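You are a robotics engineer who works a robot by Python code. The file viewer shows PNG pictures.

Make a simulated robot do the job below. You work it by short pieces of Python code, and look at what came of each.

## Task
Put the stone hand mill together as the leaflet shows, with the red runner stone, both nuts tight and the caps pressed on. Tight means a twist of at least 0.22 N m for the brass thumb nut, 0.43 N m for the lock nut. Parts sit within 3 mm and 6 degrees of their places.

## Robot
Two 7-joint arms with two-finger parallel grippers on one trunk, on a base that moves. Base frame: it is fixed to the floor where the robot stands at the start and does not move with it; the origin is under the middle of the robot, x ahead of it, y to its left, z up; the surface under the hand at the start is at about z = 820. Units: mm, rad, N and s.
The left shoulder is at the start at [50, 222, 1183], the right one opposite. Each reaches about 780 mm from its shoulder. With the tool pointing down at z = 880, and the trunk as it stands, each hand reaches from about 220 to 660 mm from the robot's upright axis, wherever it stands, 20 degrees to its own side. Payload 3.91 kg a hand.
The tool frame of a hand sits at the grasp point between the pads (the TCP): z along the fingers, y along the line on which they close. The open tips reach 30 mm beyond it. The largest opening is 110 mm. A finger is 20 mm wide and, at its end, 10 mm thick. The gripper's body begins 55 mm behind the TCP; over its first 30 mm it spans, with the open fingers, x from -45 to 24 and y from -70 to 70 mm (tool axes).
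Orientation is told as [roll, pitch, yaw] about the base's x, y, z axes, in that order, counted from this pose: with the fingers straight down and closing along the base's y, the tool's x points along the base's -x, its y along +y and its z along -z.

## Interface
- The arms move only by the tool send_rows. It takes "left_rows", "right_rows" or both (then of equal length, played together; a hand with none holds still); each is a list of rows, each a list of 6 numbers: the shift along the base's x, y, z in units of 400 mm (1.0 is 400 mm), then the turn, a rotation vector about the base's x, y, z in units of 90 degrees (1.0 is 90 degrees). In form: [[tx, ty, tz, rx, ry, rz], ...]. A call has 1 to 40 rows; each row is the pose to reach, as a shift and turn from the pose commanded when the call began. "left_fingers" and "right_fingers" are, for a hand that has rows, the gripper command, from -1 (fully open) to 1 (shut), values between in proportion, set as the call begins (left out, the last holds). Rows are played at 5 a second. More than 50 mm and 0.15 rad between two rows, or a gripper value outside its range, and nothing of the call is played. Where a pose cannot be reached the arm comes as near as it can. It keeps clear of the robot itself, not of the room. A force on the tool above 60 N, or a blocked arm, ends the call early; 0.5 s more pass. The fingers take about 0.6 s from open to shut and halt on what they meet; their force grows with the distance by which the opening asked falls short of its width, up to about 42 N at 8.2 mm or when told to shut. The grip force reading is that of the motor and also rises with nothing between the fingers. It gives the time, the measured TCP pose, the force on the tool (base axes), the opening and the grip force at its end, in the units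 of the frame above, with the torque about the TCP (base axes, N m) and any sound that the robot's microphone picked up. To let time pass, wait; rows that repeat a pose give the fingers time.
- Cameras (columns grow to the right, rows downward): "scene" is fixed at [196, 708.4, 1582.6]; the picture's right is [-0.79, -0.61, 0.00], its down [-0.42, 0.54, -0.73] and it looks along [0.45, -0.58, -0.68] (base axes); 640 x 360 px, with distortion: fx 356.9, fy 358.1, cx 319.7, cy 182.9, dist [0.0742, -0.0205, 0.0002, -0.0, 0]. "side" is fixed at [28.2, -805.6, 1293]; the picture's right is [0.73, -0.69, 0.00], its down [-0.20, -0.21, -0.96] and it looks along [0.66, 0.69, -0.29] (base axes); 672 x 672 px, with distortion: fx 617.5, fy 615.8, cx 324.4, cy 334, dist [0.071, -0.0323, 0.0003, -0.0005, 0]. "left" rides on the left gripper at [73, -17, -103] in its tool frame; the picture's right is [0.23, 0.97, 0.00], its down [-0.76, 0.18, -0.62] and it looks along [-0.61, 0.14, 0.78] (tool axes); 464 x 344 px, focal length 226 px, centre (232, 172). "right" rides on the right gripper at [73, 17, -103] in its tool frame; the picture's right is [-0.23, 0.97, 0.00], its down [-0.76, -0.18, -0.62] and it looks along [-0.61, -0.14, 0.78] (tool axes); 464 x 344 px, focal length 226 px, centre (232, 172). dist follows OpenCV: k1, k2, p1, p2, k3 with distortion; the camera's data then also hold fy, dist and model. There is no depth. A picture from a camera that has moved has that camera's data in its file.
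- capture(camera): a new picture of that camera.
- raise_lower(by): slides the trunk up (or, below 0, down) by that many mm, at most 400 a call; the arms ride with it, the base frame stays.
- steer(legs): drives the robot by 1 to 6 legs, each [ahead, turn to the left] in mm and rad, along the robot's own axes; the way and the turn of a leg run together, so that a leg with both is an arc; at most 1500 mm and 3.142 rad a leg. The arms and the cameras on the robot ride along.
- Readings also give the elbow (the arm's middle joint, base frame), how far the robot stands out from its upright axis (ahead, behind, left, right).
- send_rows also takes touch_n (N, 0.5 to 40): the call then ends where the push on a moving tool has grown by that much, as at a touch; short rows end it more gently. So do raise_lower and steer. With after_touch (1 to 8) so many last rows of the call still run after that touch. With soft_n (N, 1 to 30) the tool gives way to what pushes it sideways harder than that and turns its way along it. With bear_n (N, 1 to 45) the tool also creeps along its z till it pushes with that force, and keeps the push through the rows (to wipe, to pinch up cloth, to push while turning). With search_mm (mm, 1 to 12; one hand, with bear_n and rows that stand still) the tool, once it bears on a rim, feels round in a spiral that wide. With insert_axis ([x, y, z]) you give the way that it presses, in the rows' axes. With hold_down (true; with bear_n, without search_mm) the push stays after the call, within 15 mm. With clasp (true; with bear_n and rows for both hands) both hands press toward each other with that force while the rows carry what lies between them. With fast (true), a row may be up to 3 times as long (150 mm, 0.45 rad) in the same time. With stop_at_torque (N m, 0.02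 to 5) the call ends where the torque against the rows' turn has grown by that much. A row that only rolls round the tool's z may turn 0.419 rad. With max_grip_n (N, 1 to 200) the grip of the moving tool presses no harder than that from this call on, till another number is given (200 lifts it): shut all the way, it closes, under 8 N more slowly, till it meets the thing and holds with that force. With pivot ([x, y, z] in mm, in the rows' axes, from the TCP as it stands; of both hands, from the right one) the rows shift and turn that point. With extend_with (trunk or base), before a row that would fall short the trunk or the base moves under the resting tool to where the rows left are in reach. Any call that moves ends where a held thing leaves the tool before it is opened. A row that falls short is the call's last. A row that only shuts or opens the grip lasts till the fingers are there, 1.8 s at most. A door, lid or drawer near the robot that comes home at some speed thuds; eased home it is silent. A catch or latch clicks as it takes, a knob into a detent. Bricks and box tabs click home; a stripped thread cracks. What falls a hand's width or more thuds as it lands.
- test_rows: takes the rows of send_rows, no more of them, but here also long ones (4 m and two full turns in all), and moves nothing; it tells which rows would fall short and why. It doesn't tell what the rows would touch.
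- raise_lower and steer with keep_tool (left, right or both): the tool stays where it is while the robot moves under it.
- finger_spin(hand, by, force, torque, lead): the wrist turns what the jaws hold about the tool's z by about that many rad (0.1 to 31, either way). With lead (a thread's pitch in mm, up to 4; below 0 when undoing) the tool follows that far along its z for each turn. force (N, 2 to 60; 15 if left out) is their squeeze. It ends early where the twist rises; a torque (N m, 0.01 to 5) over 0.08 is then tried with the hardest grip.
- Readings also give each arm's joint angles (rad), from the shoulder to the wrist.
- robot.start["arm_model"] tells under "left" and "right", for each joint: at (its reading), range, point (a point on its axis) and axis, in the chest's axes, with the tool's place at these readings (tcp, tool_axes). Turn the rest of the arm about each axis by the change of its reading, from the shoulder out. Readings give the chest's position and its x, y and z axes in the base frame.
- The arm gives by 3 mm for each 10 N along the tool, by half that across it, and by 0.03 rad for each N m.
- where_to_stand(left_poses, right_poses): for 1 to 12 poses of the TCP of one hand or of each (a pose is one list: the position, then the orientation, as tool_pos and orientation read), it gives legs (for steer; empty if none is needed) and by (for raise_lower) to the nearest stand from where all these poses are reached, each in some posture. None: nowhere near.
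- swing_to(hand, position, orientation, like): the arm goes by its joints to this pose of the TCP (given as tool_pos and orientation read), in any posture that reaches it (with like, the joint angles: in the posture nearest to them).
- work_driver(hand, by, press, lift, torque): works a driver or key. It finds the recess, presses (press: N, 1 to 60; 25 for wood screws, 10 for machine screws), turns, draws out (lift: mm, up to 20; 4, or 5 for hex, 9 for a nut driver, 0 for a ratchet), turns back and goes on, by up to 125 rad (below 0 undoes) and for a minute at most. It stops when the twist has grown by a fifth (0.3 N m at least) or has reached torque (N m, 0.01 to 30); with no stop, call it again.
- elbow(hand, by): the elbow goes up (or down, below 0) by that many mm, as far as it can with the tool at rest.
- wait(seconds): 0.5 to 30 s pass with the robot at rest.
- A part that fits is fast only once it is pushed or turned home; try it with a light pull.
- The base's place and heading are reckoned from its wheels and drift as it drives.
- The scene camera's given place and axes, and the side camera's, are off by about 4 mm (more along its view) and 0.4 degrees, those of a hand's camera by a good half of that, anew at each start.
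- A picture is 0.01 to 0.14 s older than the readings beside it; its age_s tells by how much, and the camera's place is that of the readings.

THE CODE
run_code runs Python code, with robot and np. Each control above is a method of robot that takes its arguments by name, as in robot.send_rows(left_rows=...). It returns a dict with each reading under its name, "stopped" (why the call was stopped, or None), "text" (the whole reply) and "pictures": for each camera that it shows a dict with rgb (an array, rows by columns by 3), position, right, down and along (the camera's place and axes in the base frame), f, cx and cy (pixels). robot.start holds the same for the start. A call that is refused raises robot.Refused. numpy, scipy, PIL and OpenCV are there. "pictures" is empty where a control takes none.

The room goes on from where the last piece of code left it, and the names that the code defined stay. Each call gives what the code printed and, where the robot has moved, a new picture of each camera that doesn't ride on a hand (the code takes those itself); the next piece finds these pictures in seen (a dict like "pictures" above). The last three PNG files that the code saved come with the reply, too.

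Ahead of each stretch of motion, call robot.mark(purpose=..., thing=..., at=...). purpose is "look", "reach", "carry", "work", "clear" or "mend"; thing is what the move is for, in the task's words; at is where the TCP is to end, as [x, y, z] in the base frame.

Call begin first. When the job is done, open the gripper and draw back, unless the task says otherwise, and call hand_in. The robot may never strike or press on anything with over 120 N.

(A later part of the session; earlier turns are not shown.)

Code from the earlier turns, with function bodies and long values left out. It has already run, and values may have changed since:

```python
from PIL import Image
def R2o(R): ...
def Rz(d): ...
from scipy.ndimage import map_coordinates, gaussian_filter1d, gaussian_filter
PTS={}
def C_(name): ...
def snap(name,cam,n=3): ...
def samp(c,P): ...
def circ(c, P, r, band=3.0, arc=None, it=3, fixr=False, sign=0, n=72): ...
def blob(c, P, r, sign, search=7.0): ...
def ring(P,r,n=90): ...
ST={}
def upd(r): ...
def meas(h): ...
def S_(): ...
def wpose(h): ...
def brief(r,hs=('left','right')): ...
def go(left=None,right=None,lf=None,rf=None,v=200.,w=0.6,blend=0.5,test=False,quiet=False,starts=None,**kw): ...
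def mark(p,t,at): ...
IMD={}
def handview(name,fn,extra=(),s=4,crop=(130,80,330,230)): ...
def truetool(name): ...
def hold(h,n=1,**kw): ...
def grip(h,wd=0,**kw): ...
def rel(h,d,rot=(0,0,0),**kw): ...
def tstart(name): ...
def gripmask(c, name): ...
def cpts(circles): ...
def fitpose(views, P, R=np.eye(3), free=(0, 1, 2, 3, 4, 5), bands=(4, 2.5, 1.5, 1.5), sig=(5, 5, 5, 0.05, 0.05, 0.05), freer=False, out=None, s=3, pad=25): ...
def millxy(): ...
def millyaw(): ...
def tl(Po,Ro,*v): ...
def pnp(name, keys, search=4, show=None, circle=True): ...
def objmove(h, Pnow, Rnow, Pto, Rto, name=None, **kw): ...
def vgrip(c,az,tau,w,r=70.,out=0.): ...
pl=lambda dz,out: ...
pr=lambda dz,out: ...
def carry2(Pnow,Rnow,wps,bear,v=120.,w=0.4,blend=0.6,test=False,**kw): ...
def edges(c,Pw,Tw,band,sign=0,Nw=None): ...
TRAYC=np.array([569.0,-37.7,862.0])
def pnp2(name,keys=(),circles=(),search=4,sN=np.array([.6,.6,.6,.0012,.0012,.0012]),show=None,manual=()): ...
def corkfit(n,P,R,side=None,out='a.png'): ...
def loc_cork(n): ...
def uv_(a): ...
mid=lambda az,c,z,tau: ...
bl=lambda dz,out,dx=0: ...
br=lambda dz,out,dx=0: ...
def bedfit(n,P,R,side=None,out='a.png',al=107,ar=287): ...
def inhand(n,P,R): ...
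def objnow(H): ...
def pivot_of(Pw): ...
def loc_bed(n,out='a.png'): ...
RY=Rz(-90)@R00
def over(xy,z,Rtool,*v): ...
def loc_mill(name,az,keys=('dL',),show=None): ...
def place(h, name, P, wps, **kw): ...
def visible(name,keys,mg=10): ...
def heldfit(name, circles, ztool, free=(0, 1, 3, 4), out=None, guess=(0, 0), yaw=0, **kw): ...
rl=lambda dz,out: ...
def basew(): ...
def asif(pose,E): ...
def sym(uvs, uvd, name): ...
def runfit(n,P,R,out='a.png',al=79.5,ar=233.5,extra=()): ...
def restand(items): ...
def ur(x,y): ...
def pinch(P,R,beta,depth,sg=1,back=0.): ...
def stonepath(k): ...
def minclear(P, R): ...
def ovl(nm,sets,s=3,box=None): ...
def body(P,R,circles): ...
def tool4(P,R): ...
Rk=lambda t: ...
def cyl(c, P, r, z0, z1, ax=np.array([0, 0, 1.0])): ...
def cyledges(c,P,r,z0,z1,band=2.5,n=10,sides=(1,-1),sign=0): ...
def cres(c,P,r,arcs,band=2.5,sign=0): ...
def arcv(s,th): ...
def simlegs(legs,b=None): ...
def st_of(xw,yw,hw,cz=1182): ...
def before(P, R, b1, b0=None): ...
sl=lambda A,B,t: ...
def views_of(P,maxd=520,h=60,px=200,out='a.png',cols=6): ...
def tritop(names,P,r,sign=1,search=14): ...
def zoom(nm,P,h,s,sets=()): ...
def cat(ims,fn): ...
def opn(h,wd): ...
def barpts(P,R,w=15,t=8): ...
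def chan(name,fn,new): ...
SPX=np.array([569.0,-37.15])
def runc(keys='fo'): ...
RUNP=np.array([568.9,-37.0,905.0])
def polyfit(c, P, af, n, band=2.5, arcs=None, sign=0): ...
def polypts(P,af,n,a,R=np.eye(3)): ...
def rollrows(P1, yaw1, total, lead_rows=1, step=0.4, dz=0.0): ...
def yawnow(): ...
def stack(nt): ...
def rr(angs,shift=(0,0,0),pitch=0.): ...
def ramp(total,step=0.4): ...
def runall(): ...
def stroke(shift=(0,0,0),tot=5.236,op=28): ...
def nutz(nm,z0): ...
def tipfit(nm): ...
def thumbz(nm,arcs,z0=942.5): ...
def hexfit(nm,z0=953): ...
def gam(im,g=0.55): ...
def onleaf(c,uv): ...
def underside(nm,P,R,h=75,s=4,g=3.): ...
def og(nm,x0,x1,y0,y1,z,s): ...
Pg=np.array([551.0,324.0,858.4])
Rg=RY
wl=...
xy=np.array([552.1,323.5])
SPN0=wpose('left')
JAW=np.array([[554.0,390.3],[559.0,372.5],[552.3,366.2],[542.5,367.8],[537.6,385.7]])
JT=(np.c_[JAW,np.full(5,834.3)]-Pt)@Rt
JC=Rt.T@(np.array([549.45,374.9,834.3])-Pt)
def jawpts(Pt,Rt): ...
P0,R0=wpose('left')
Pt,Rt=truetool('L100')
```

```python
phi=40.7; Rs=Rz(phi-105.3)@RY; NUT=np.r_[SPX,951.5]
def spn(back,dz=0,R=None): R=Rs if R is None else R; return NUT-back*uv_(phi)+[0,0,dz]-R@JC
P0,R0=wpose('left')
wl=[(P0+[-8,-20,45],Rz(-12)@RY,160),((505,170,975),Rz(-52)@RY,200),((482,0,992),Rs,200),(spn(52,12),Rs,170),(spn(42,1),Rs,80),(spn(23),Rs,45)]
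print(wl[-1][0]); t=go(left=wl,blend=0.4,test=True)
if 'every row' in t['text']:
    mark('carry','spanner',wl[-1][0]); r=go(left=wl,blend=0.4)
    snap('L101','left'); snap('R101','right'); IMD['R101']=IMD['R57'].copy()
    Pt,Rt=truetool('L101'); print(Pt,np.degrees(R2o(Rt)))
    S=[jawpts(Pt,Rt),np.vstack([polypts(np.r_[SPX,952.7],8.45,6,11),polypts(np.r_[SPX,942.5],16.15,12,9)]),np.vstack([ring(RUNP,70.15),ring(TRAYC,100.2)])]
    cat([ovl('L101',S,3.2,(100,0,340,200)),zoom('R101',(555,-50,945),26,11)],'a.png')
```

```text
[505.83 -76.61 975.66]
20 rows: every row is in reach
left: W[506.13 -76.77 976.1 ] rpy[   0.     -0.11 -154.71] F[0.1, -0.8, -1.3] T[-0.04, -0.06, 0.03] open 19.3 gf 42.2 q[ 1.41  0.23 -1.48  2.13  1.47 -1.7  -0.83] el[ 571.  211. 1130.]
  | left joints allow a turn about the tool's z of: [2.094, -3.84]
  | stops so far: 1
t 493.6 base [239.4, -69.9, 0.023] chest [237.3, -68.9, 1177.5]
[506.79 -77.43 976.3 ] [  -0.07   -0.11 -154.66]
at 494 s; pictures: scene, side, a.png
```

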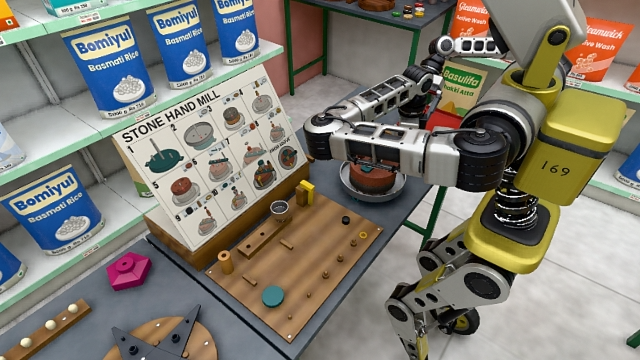

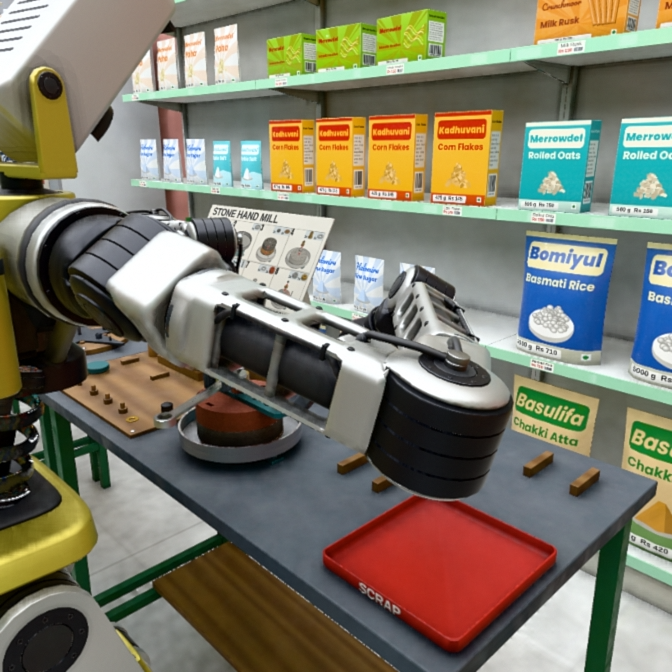

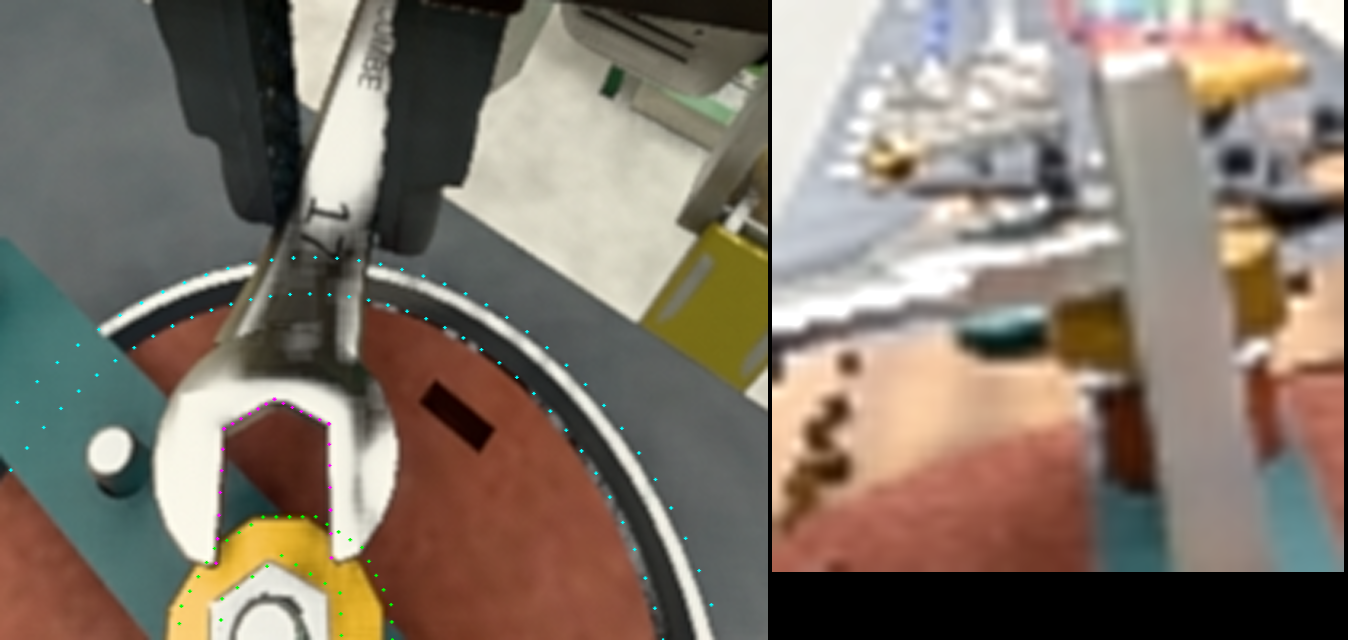

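```python
c=C_('L101'); g=np.r_[SPX+1.4*uv_(phi-90)[:2],952.7]
Pn,af,an,e=polyfit(c,g,8.45,6,band=1.5,arcs=[(phi+95,phi+265)]); print(Pn,af,an,e,Pn-np.r_[SPX,952.7])
cat([zoom('L101',Pn-8*uv_(phi),32,10,[jawpts(Pt,Rt),polypts(Pn,af,6,an)])],'a.png')
print('jaw centre',Pt+Rt@JC,'axis',np.degrees(np.arctan2(Rt[1,0],Rt[0,0]))+15.3)
```

```text
[570.24 -38.09 952.7 ] 8.089438131206887 12.962494284292662 0.052087244687035295 [ 1.24 -0.94  0.  ]
jaw centre [552.5  -53.01 952.04] axis 40.63643148476403
at 494 s; pictures: a.png
```

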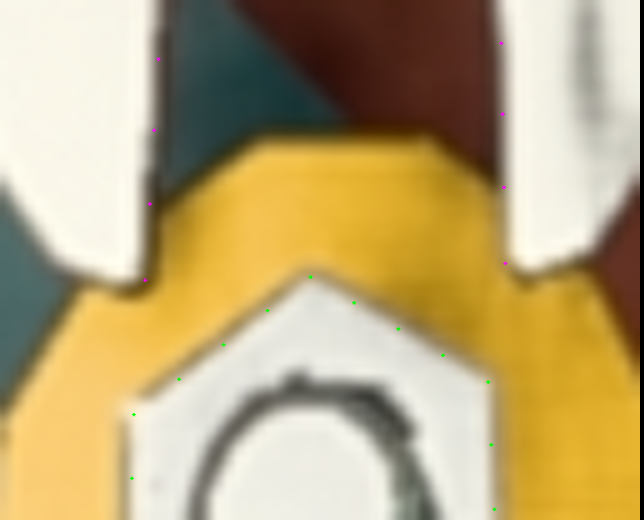

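```python
phi=42.5; Rs=Rz(phi-105.3)@RY; NUT=np.r_[Pn[:2],951.5]
mark('work','lock nut',spn(0))
r=go(left=[(spn(21),Rs,10),(spn(14),Rs,10),(spn(0.3),Rs,14)],starts=tstart('L101'),touch_n=7,blend=0.2,w=0.1)
snap('L102','left'); snap('R102','right'); IMD['R102']=IMD['R57'].copy()
Pt,Rt=truetool('L102'); print('jaw centre',Pt+Rt@JC)
cat([zoom('L102',Pt+Rt@JC,46,7,[jawpts(Pt,Rt)]),zoom('R102',(555,-50,945),26,11)],'a.png')
```

```text
left: W[523.24 -64.56 976.2 ] rpy[  -0.06   -0.11 -152.99] F[-2.2, -2.1, -2.5] T[-0.05, 0.03, -0.08] open 19.3 gf 41.1 q[ 1.41  0.29 -1.47  2.11  1.47 -1.7  -0.87] el[ 569.  223. 1136.]
  | left joints allow a turn about the tool's z of: [2.094, -3.84]
  | stops so far: 1
t 496.2 base [239.4, -69.9, 0.023] chest [237.1, -69.1, 1177.5]
jaw centre [568.33 -38.61 952.38]
at 496 s; pictures: scene, side, a.png
```

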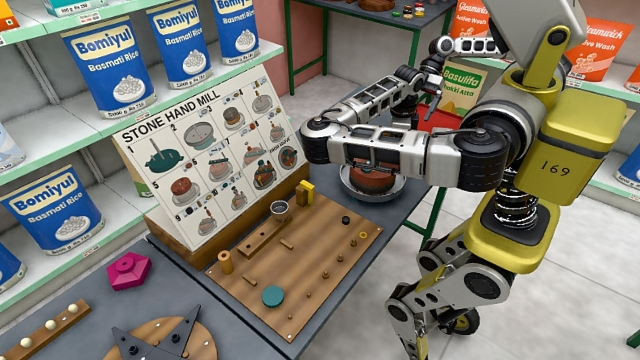

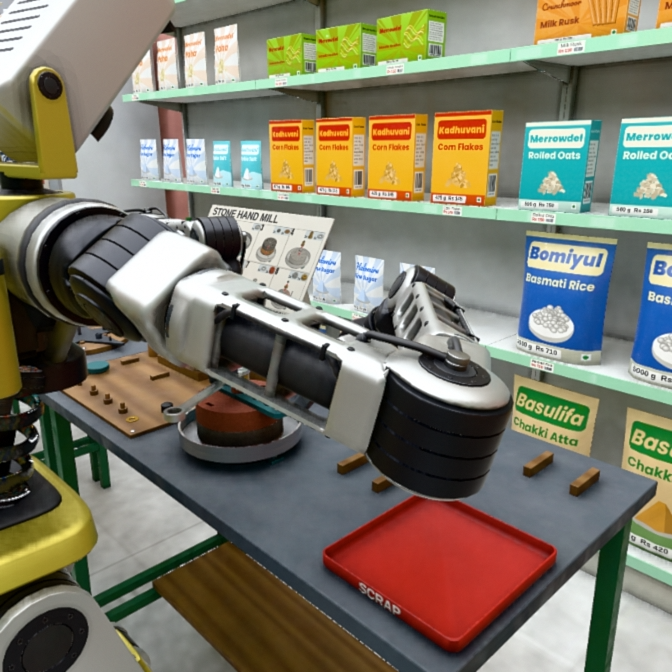

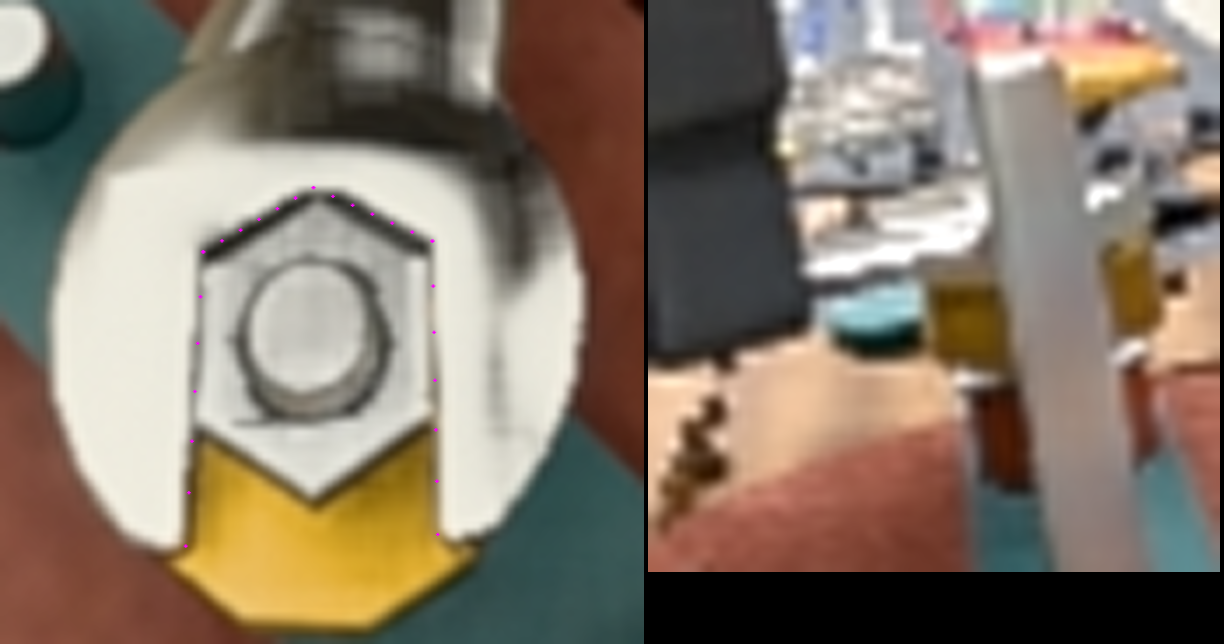

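```python
def spstep(deg,n=4):
    p,R=meas('left'); piv=R@(JC+[0.9,-0.2,0]); a=np.radians(deg)
    rows=[[0,0,0,0,0,float(-a*min(k,n)/n/(np.pi/2))] for k in range(1,n+3)]
    r=upd(robot.send_rows(left_rows=rows,pivot=[float(v) for v in piv]))
    p,R=meas('left'); piv=R@(JC+[0.9,-0.2,0]); F=np.array(r['left_ft_force']); Fm=np.array(r.get('left_mean force',F)); T=r['left_ft_torque']
    tq=lambda F:np.cross(-piv,F)[2]/1000+T[2]
    print('yaw %.2f'%yawnow(),'F',F,Fm,'T',T,'twist %.3f (mean F %.3f)'%(tq(F),tq(Fm)),r['left_opening'],r['stopped'],[l for l in r['text'].split('\n') if 'sound' in l or 'heard' in l]); return tq(Fm)
mark('work','lock nut',spn(0,R=Rz(-12)@Rs))
tw=spstep(5); tot=5
while tw<0.6 and tot<20 and not ST['stopped']:
    d=3.5 if tw<0.4 else 2.5; tw=spstep(d,3); tot+=d
snap('L103','left'); Pt,Rt=truetool('L103')
cat([zoom('L103',Pt+Rt@JC,46,7,[jawpts(Pt,Rt)])],'a.png')
```

```text
yaw -156.77 F [ 1.2 -4.6 -3.2] [ 1.18 -5.24 -3.28] T [-0.21, 0.03, 0.35] twist 0.595 (mean F 0.624) 19.1 None []
at 498 s; pictures: scene, side, a.png
```

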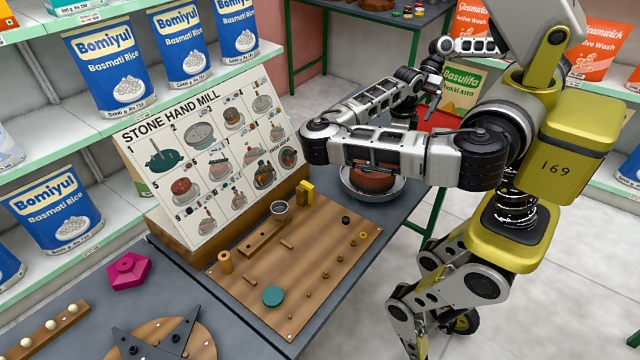

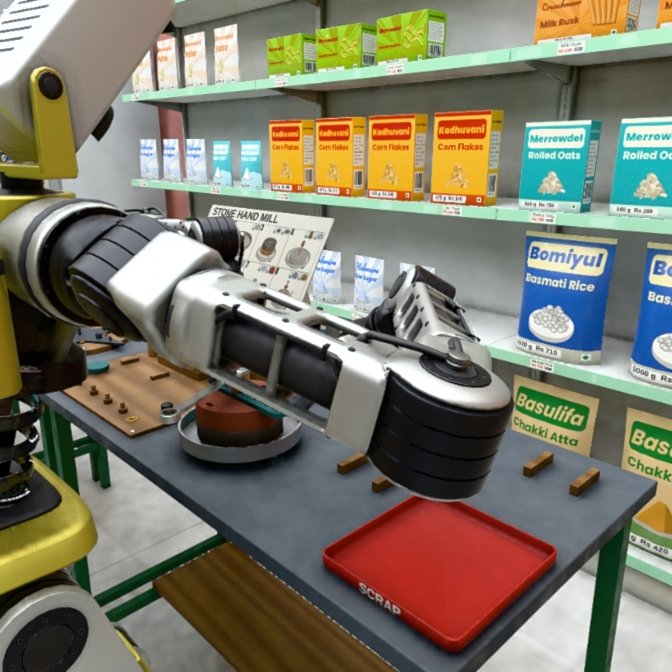

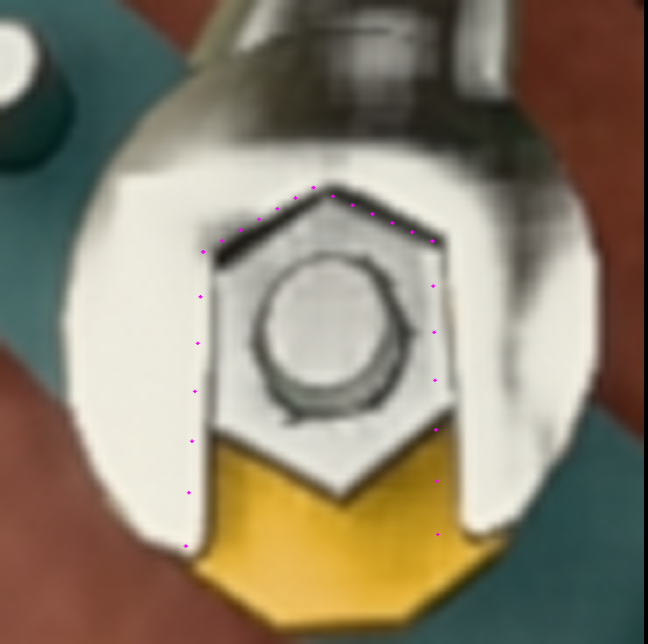

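```python
for nm in('L101','L102','L103'):
    c=C_(nm); Pt_,Rt_=truetool(nm); g=Pn if nm=='L101' else np.r_[(Pt_+Rt_@(JC+[0.9,-0.2,0]))[:2],952.7]
    if nm!='L101':
        a=polyfit(c,g,8.4,6,band=1.5,arcs=[(-15,92)],sign=-1); b=polyfit(c,np.r_[g[:2],942.5],16.15,12,band=2,arcs=[(10,70)],sign=-1); print(nm,a[2],a[3],b[2],b[3])
def lineang(nm,z,Pa,Pb,band=1.2):
    c=C_(nm); t=np.linspace(0.12,0.88,25); d=(Pb-Pa); n=np.array([d[1],-d[0],0])/np.linalg.norm(d); s=np.linspace(-band,band,41)
    S=samp(c,(Pa+t[:,None]*d)[:,None]+s[None,:,None]*n).sum(-1); G=np.abs(np.gradient(gaussian_filter1d(S,2,axis=1),axis=1)); o=s[G.argmax(1)]
    k=np.polyfit(t*np.linalg.norm(d),o,1)[0]; return np.degrees(np.arctan2(d[1],d[0])-k)
cat([og(n,548,592,-60,-15,952.7,13) for n in('L102','L103')],'a.png')
```

```text
L102 12.217951084699067 0.017801185414143106 8.339575059234761 0.015756099363454013
L103 12.422608763180627 0.020049189002975254 9.15391035632453 0.0198022716301125
at 498 s; pictures: a.png
```

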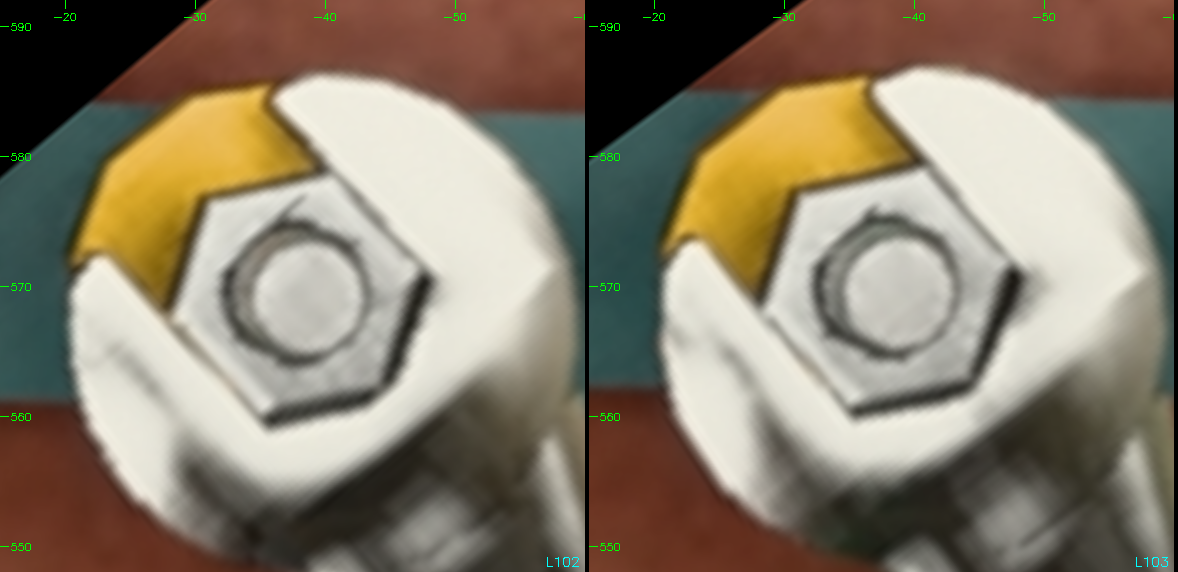

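```python
def nutang(nm):
    c=C_(nm); Pt_,Rt_=truetool(nm); g=np.r_[(Pt_+Rt_@(JC+[0.9,-0.2,0]))[:2],952.7]; ax=np.degrees(np.arctan2(Rt_[1,0],Rt_[0,0]))+17
    a=polyfit(c,g,8.4,6,band=1.5,arcs=[(ax-52,ax+52)],sign=-1); b=polyfit(c,np.r_[g[:2],942.5],16.15,12,band=2,arcs=[(ax-28,ax+28)],sign=-1); print(nm,'lock',round(a[2],1),'thumb',round(b[2],1)); return a[2]
tw=spstep(1.3,2); snap('L104','left'); nutang('L104')
if tw<0.74 and not ST['stopped']:
    tw=spstep(1.3,2); snap('L105','left'); nutang('L105')
```

```text
yaw -158.60 F [-0.2 -6.5 -2.5] [ 0.1  -7.31 -3.54] T [-0.26, 0.06, 0.34] twist 0.645 (mean F 0.690) 19.1 None []
L104 lock 10.5 thumb 8.3
yaw -159.69 F [-0.4 -7.8 -0.9] [-0.71 -6.78 -0.76] T [-0.21, 0.05, 0.39] twist 0.757 (mean F 0.701) 19.1 None []
L105 lock 9.4 thumb 8.5
at 500 s; pictures: scene, side
```

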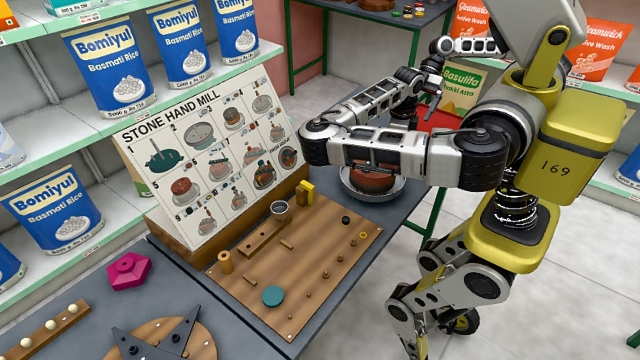

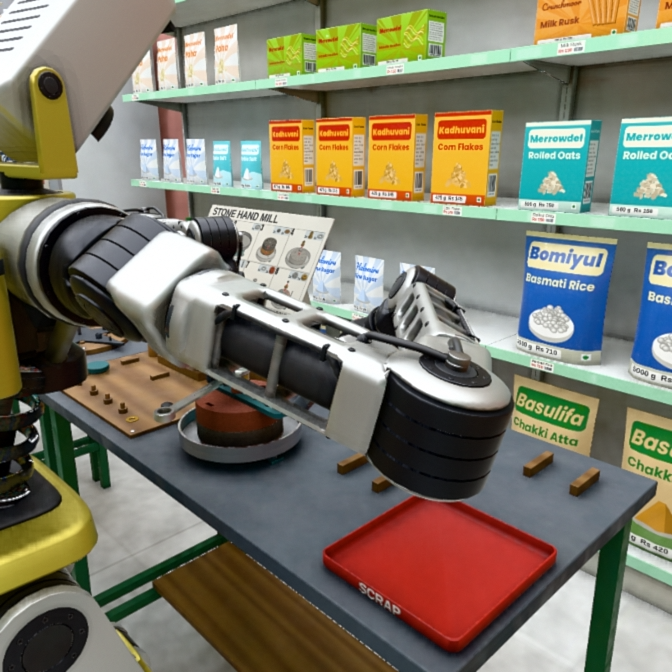

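```python
p,R=meas('left'); piv=R@(JC+[0.9,-0.2,0]); mark('clear','lock nut',wpose('left')[0]-45*uv_(39.5))
ax=S_()[0].T@uv_(39.6); a=np.radians(4.4)/(np.pi/2)
rows=[[0,0,0,0,0,a/2],[0,0,0,0,0,a]]+[[float(-ax[0]*d/400),float(-ax[1]*d/400),0,0,0,float(a)] for d in(0,3,8,15,24,34)]
r=upd(robot.send_rows(left_rows=rows,pivot=[float(v) for v in piv])); brief(r,['left'])
if not r['stopped'] and np.linalg.norm(r['left_ft_force'])<4:
    P0,R0=wpose('left'); PS=SPN0[0]
    mark('carry','spanner',PS)
    wl=[(P0+[-12,-8,14],R0,100),((482,0,992),R0,200),((505,170,975),Rz(-50)@RY,200),(PS+[-8,-20,70],Rz(-10)@RY,200),(PS+[0,0,30],RY,140),(PS+[0,0,8],RY,70)]
    r=go(left=wl,blend=0.4)
    snap('L106','left'); Pt,Rt=truetool('L106')
    cat([zoom('L106',Pt+Rt@JC,60,5,[jawpts(Pt,Rt)])],'a.png')
```

```text
left: W[496.53 -82.21 975.  ] rpy[   0.     -0.06 -156.31] F[0.3, 0.2, -1.6] T[0.03, -0.06, -0.01] open 19.0 gf 41.8 q[ 1.4   0.21 -1.48  2.14  1.46 -1.7  -0.82] el[ 570.  203. 1130.]
  | left joints allow a turn about the tool's z of: [2.094, -3.84]
  | stops so far: 1
t 501.6 base [239.4, -69.9, 0.023] chest [236.9, -69.3, 1177.1]
left: W[550.67 321.82 866.9 ] rpy[ -0.34   0.06 -89.85] F[0.4, -0.6, -1.8] T[-0.05, -0.02, 0.02] open 19.0 gf 41.8 q[ 1.04  1.52 -1.46  2.04  1.35 -1.22 -1.02] el[ 306.  453. 1160.]
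  | left joints allow a turn about the tool's z of: [1.92, -4.014]
  | stops so far: 1
t 505.7 base [239.4, -69.9, 0.023] chest [236.8, -69.2, 1177.1]
at 506 s; pictures: scene, side, a.png
```

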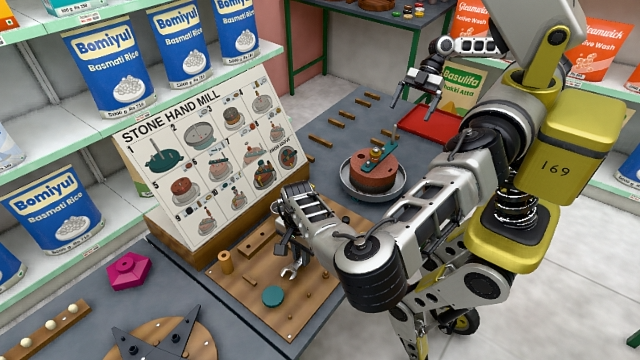

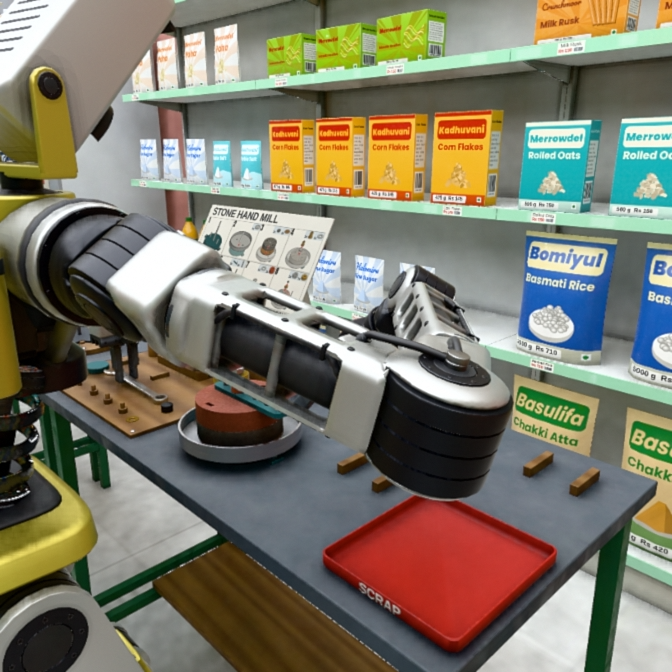

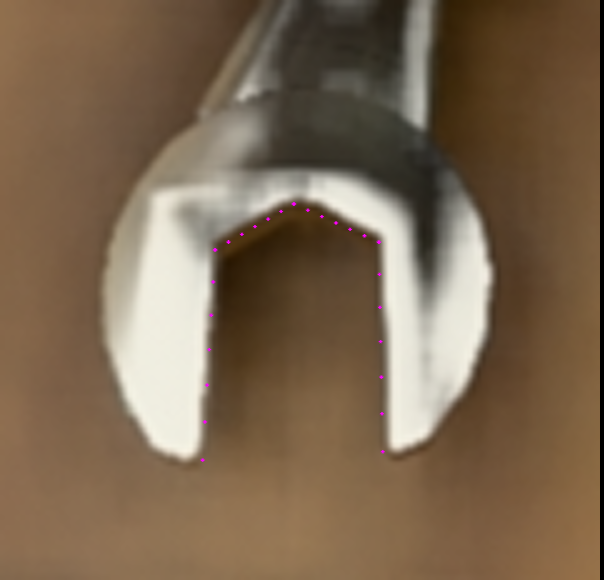

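```python
r=go(left=[(PS+[0,0,2.5],RY,20),(PS+[0,0,-2],RY,6)],blend=0.2,touch_n=3)
P0,R0=wpose('left'); mark('clear','spanner',P0+[0,0,35]); opn('left',36)
Rg=RY; Pg=np.r_[PTS['wC'][:2],858.3]
mark('reach','brass washer',Pg)
wl=[(P0+[0,0,18],R0,100),(P0+[-6,-14,42],R0,160),(Pg+[5,14,42],Rg,200),(Pg+[0,0,30],Rg,130),(Pg+[0,0,20],Rg,80)]
r=go(left=wl,blend=0.4)
snap('L107','left'); c=C_('L107')
Q=blob(c,PTS['wC'],5,-1,5); Q,ro,e=circ(c,Q,10.7,2,sign=-1); print(Q,ro,e,circ(c,Q,5.3,1.5,sign=1))
Pt,Rt=truetool('L107'); print(Pt,'in tool',Rt.T@(Q-Pt),np.degrees(R2o(Rt)))
_=handview('L107','a.png',[(ring(Q,ro,30),(0,255,0))],crop=(110,0,350,230))
```

```text
STOPPED: stopped in row 6 (left hand): the force on the tool changed by as much as was asked; the commanded pose now lies on the row's line, as far along as the tool got
left: W[550.31 324.53 857.4 ] rpy[  0.23   0.29 -89.91] F[1.3, 0.3, -0.9] T[0.0, 0.0, 0.01] open 19.0 gf 42.1 q[ 1.02  1.51 -1.47  2.02  1.33 -1.19 -1.02] el[ 308.  453. 1158.]
  | left joints allow a turn about the tool's z of: [1.92, -4.014]
  | stops so far: 1
  | stopped in row 6 (left hand): the force on the tool changed by as much as was asked; the commanded pose now lies on the row's line, as far along as the tool got
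t 507.5 base [239.4, -69.9, 0.023] chest [236.8, -69.3, 1177.1]
open 36.0 [0.2, -0.3, -0.1] None
left: W[476.28 154.27 879.1 ] rpy[  0.     0.06 -89.91] F[-1.0, -0.1, 0.0] T[-0.03, 0.02, -0.01] open 36.0 gf 0.0 q[ 0.95  1.23 -1.46  2.5   1.07 -1.46 -0.28] el[ 371.  433. 1108.]
  | left joints allow a turn about the tool's z of: [2.793, -3.316]
  | stops so far: 1
t 509.9 base [239.4, -69.9, 0.023] chest [236.8, -69.2, 1177.1]
[476.85 155.33 829.3 ] 10.961706495609569 0.037298904584044834 (array([476.86, 155.45, 829.3 ]), np.float64(5.37447447383341), 0.03681231999425183)
[476.65 155.   878.35] in tool [ 0.26  0.2  49.05] [ -0.     0.07 -89.92]
at 510 s; pictures: scene, side, a.png
```

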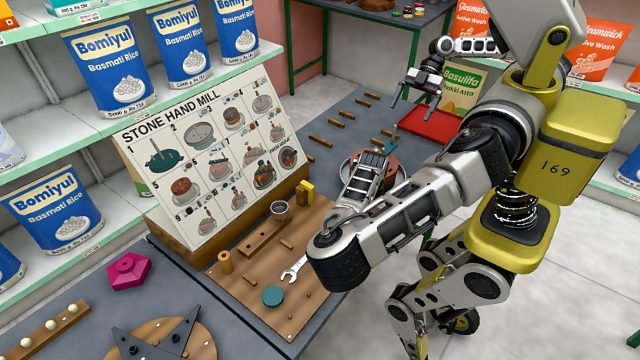

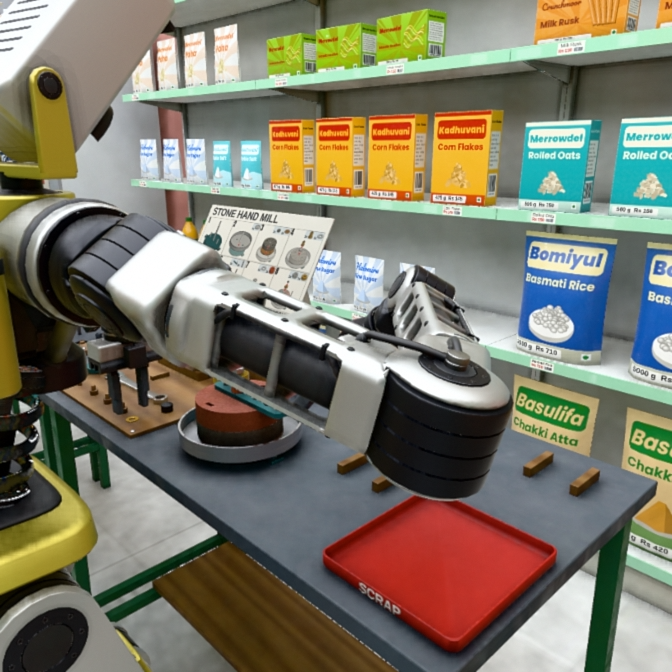

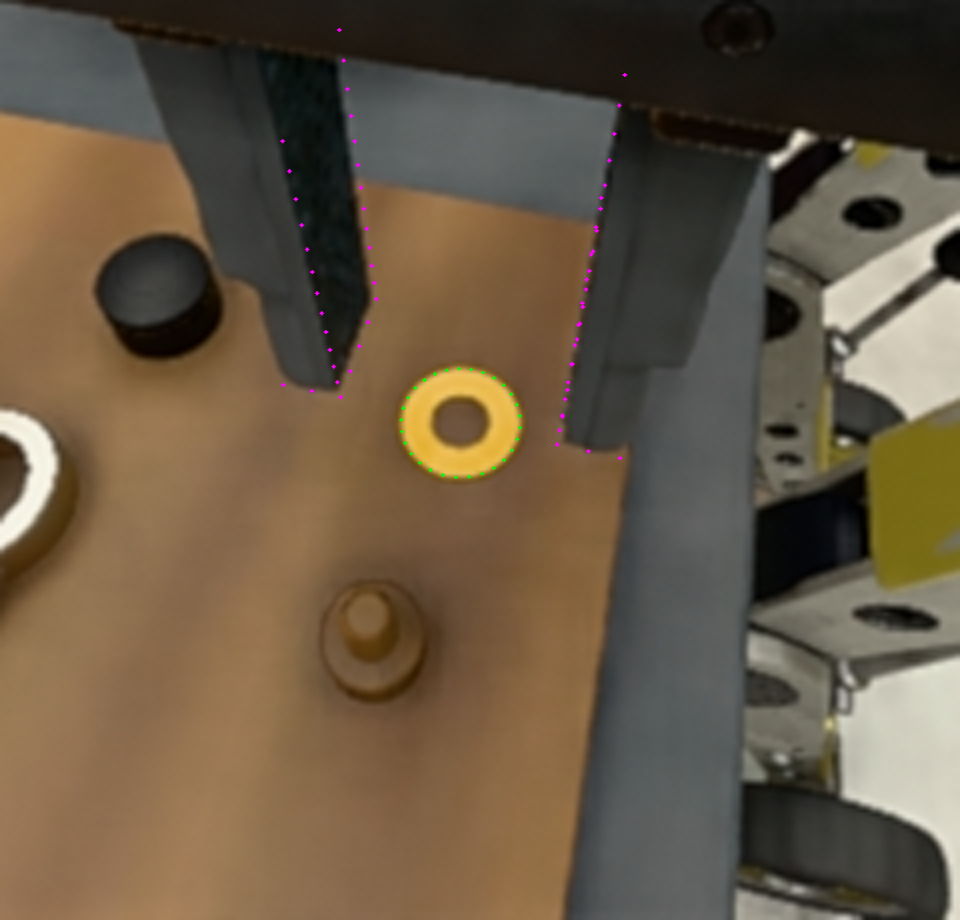

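```python
xy=Q[:2]+[0,0.3]
r=go(left=[(np.r_[xy,862],Rg,25),(np.r_[xy,855],Rg,4.5)],starts=tstart('L107'),blend=0.2,touch_n=3)
r=grip('left',0,max_grip_n=15)
snap('L108','left'); WCC=[((0,0,0),10.95,None,-1),((0,0,0),5.37,None,0)]
Pp,Rp,HP,HR=heldfit('L108',WCC,28.4,free=(0,1,3,4),out='b.png'); print(HP)
RUNR=Rz(-0.8); POST=RUNP+RUNR@np.array([0,-99.6,77.3]); print(POST)
if 19<r['left_opening']<23 and abs(HP[0])<2.5:
    P0,R0=wpose('left'); Rn=RY; tgt=over(POST[:2],990,Rn,70)
    mark('carry','brass washer',tgt[0])
    wl=[(P0+[0,0,25],R0,70),(P0+[5,-12,85],R0,180),((540,-20,1020),Rn,230),(tgt[0]+[-2,10,7],Rn,200),tgt]
    r=go(left=wl,blend=0.4)
    snap('L109','left'); snap('R109','right'); IMD['R109']=IMD['R57'].copy()
    Image.fromarray(ovl('L109',[np.vstack([ring(RUNP,70.15),ring(TRAYC,100.2)]),ring(POST,4.2,16),barpts(RUNP+[0,0,8.2],RUNR)],3.5,(100,0,360,200))).save('a.png')
```

```text
STOPPED: stopped in row 12 (left hand): the force on the tool changed by as much as was asked; the commanded pose now lies on the row's line, as far along as the tool got
left: W[475.32 156.19 858.2 ] rpy[ -0.11   0.   -89.91] F[-1.1, -0.1, 0.4] T[-0.02, 0.03, 0.01] open 36.0 gf 0.0 q[ 0.94  1.21 -1.52  2.46  1.   -1.41 -0.29] el[ 377.  427. 1104.]
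  | left joints allow a turn about the tool's z of: [2.793, -3.316]
  | stops so far: 1
  | stopped in row 12 (left hand): the force on the tool changed by as much as was asked; the commanded pose now lies on the row's line, as far along as the tool got
t 512.8 base [239.4, -69.9, 0.023] chest [237.4, -68.1, 1178.6]
left: W[475.21 156.09 858.3 ] rpy[  0.17  -0.34 -90.13] F[-0.1, 0.5, 0.0] T[0.02, 0.02, 0.02] open 20.6 gf 12.1 q[ 0.93  1.22 -1.52  2.46  1.   -1.4  -0.29] el[ 373.  430. 1107.]
  | left_mean force: [-0.07, -0.16, -0.07]
  | right_mean force: [0.31, -0.03, -0.1]
  | left joints allow a turn about the tool's z of: [2.793, -3.316]
  | stops so far: 1
t 514.5 base [239.4, -69.9, 0.023] chest [237.4, -68.1, 1178.6]
fit [476.04 155.63 830.05] rot [-0.34  0.18 89.94] n 56 med 0.08 
[ 0.03 -0.12 28.4 ]
[ 567.51 -136.59  982.3 ]
left: W[478.48 154.04 888.9 ] rpy[  0.17  -0.34 -90.02] F[-0.2, 0.3, 0.4] T[0.0, -0.02, 0.01] open 20.6 gf 12.6 q[ 1.    1.23 -1.46  2.51  1.11 -1.47 -0.28] el[ 376.  430. 1121.]
  | left hand out of reach, approached as far as the arm can: row 4 (row 4: joint 4 at its end (1 is at the shoulder); short by 29.0 mm and 0.0 rad)
  | left joints allow a turn about the tool's z of: [2.793, -3.316]
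  | stops so far: 1
t 515.7 base [239.4, -69.9, 0.023] chest [237.4, -68.1, 1178.6]
at 516 s; pictures: scene, side, b.png, a.png
```

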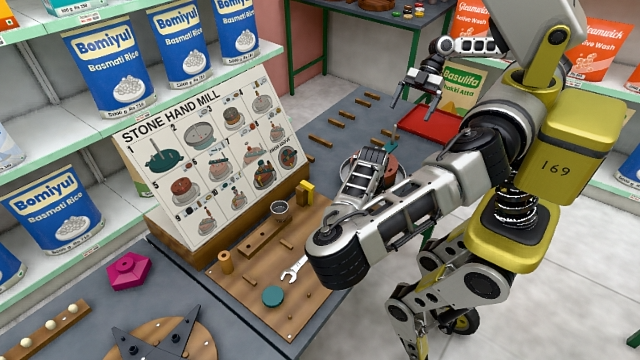

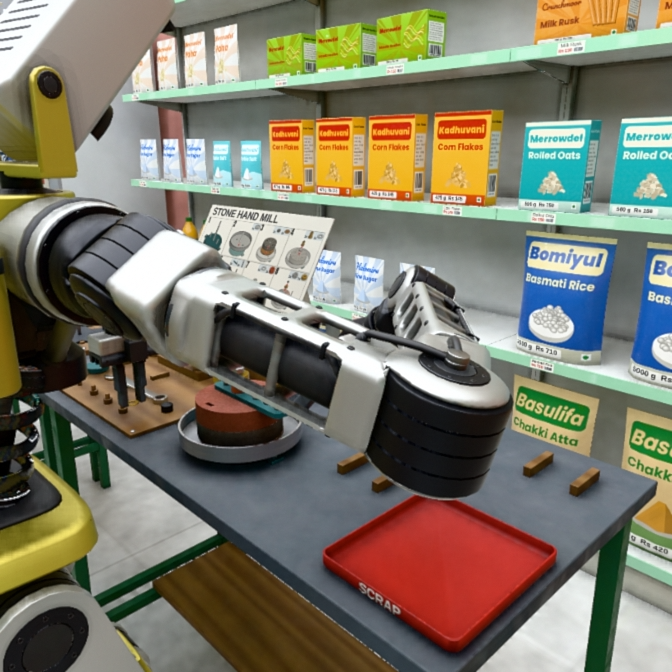

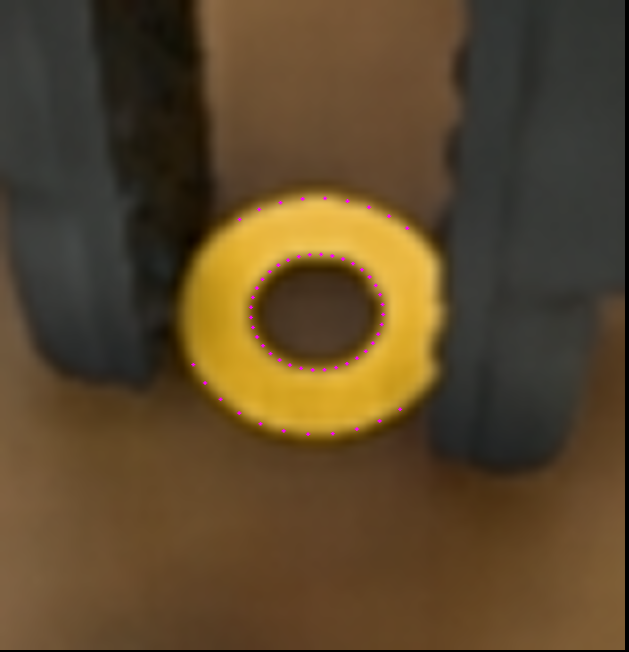

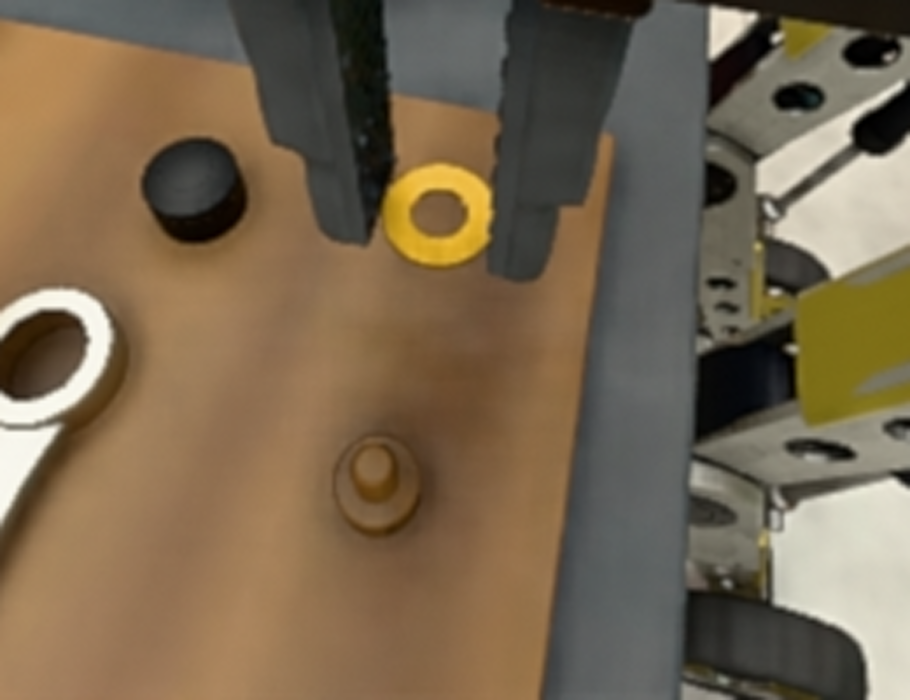

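```python
wl=[((505,138,912),RY,150),((545,75,985),RY,220),((560,-30,1022),RY,230),(tgt[0]+[-1,10,7],RY,200),tgt]
t=go(left=wl,blend=0.4,test=True)
if 'every row' in t['text']:
    r=go(left=wl,blend=0.4)
    snap('L109','left'); snap('R109','right'); IMD['R109']=IMD['R57'].copy()
    Image.fromarray(ovl('L109',[np.vstack([ring(RUNP,70.15),ring(TRAYC,100.2)]),ring(POST,4.2,16),barpts(RUNP+[0,0,8.2],RUNR)],3.5,(100,0,360,200))).save('a.png')
```

```text
12 rows: every row is in reach
left: W[ 568.6  -137.25 1019.  ] rpy[ -0.17   0.23 -90.08] F[-0.3, 0.6, 0.6] T[0.03, -0.02, 0.0] open 20.6 gf 12.6 q[ 1.54  0.06 -1.44  1.75  1.57 -1.7   0.11] el[ 579.  161. 1170.]
  | left joints allow a turn about the tool's z of: [2.967, -2.793]
  | stops so far: 1
t 518.4 base [239.4, -69.9, 0.023] chest [237.4, -68.0, 1178.9]
at 518 s; pictures: scene, side, a.png
```

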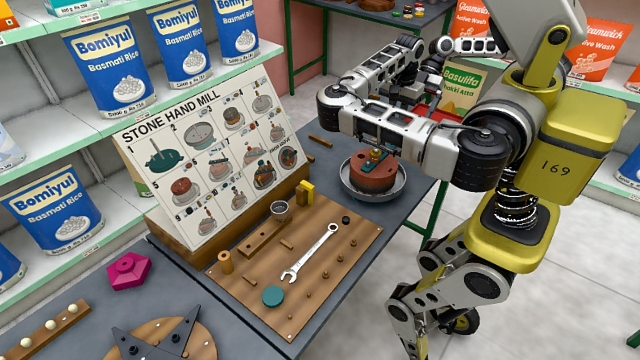

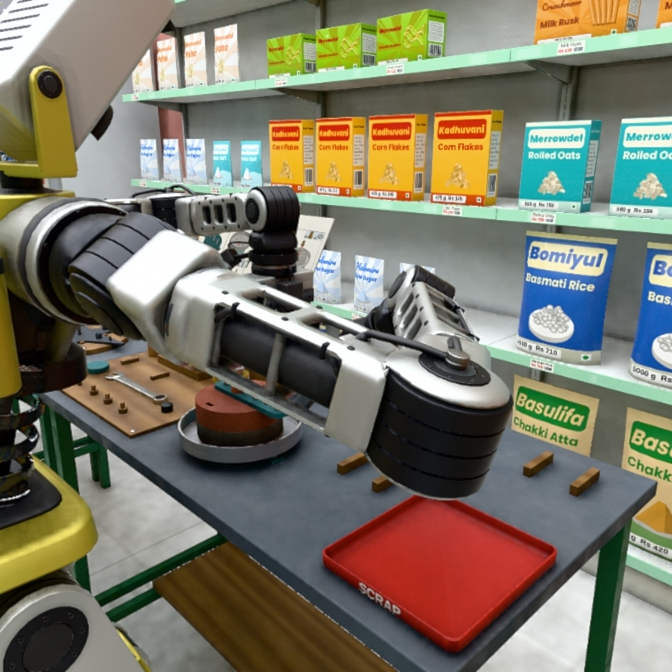

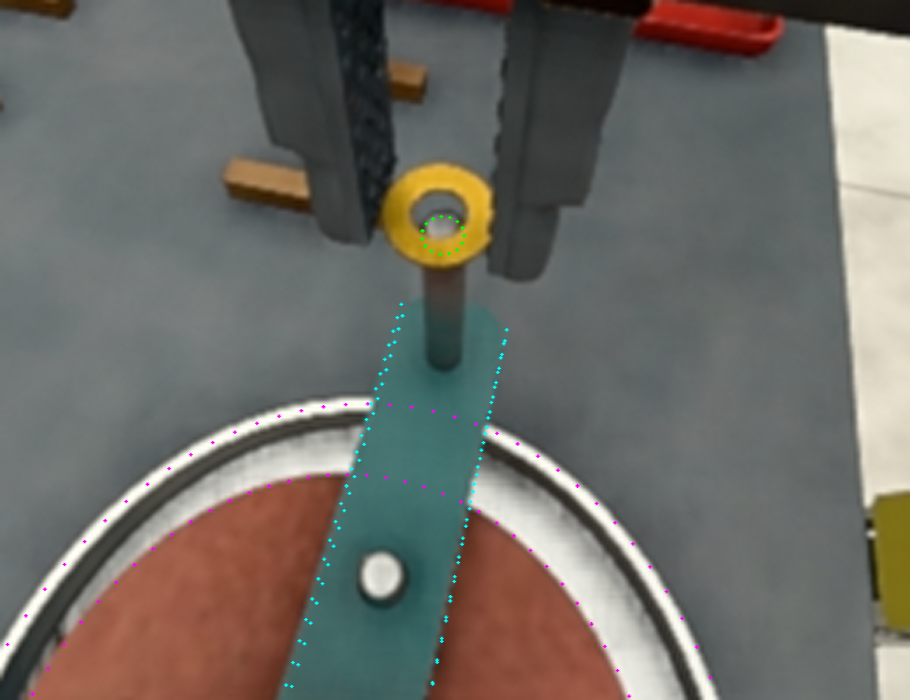

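```python
def postcam(nm):
    IMD.pop(nm,None); pnp2(nm,[],[(RUNP,70.15,[(-165,-105),(-75,-15)],0),(TRAYC,100.2,[(-160,-101),(-79,-20)],-1),(RUNP+RUNR@np.array([0,-46,22.8]),4.1,None,-1)],sN=np.array([1,1,.7,.002,.002,.002]))
postcam('L109'); c=C_('L109')
foot=circ(c,np.r_[POST[:2],913.2],4.9,2,arc=(5,175),sign=1,fixr=True); print('foot',foot)
for z in(981.3,982.3,983.3): print('top',circ(c,np.r_[POST[:2],z],4.1,1.5,arc=(205,335),sign=-1,fixr=True))
Pp,Rp,HP,HR=heldfit('L109',WCC,28.4,free=(0,1,3,4)); print(HP); Pt,Rt=truetool('L109'); print(Pt,np.degrees(R2o(Rt)))
S=[body(Pp,Rp,WCC),ring(foot[0],4.9,20),ring(np.r_[foot[0][:2],982.3],4.1,20),cyl(c,foot[0],4.9,915,975)]
cat([zoom('L109',np.r_[POST[:2],960],44,8,S),zoom('R109',POST-[0,0,10],30,11,S)],'a.png')
```

```text
pnp L109 [0.43 0.16 0.08] [-0.23  0.03  0.22] res [] edge med 0.28 n 103
foot (array([ 567.37, -137.61,  913.2 ]), 4.9, 0.06716782060525572)
top (array([ 567.89, -137.25,  981.3 ]), 4.1, 0.11289706575068648)
top (array([ 567.76, -136.69,  982.3 ]), 4.1, 0.1193799749095601)
top (array([ 567.64, -136.13,  983.3 ]), 4.1, 0.13292487000347286)
fit [ 568.34 -136.3   990.38] rot [ 0.05 -0.51 90.14] n 56 med 0.14 
[ 0.01 -0.18 28.4 ]
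[ 568.72 -136.5  1018.78] [ -0.39   0.4  -89.86]
at 518 s; pictures: a.png
```

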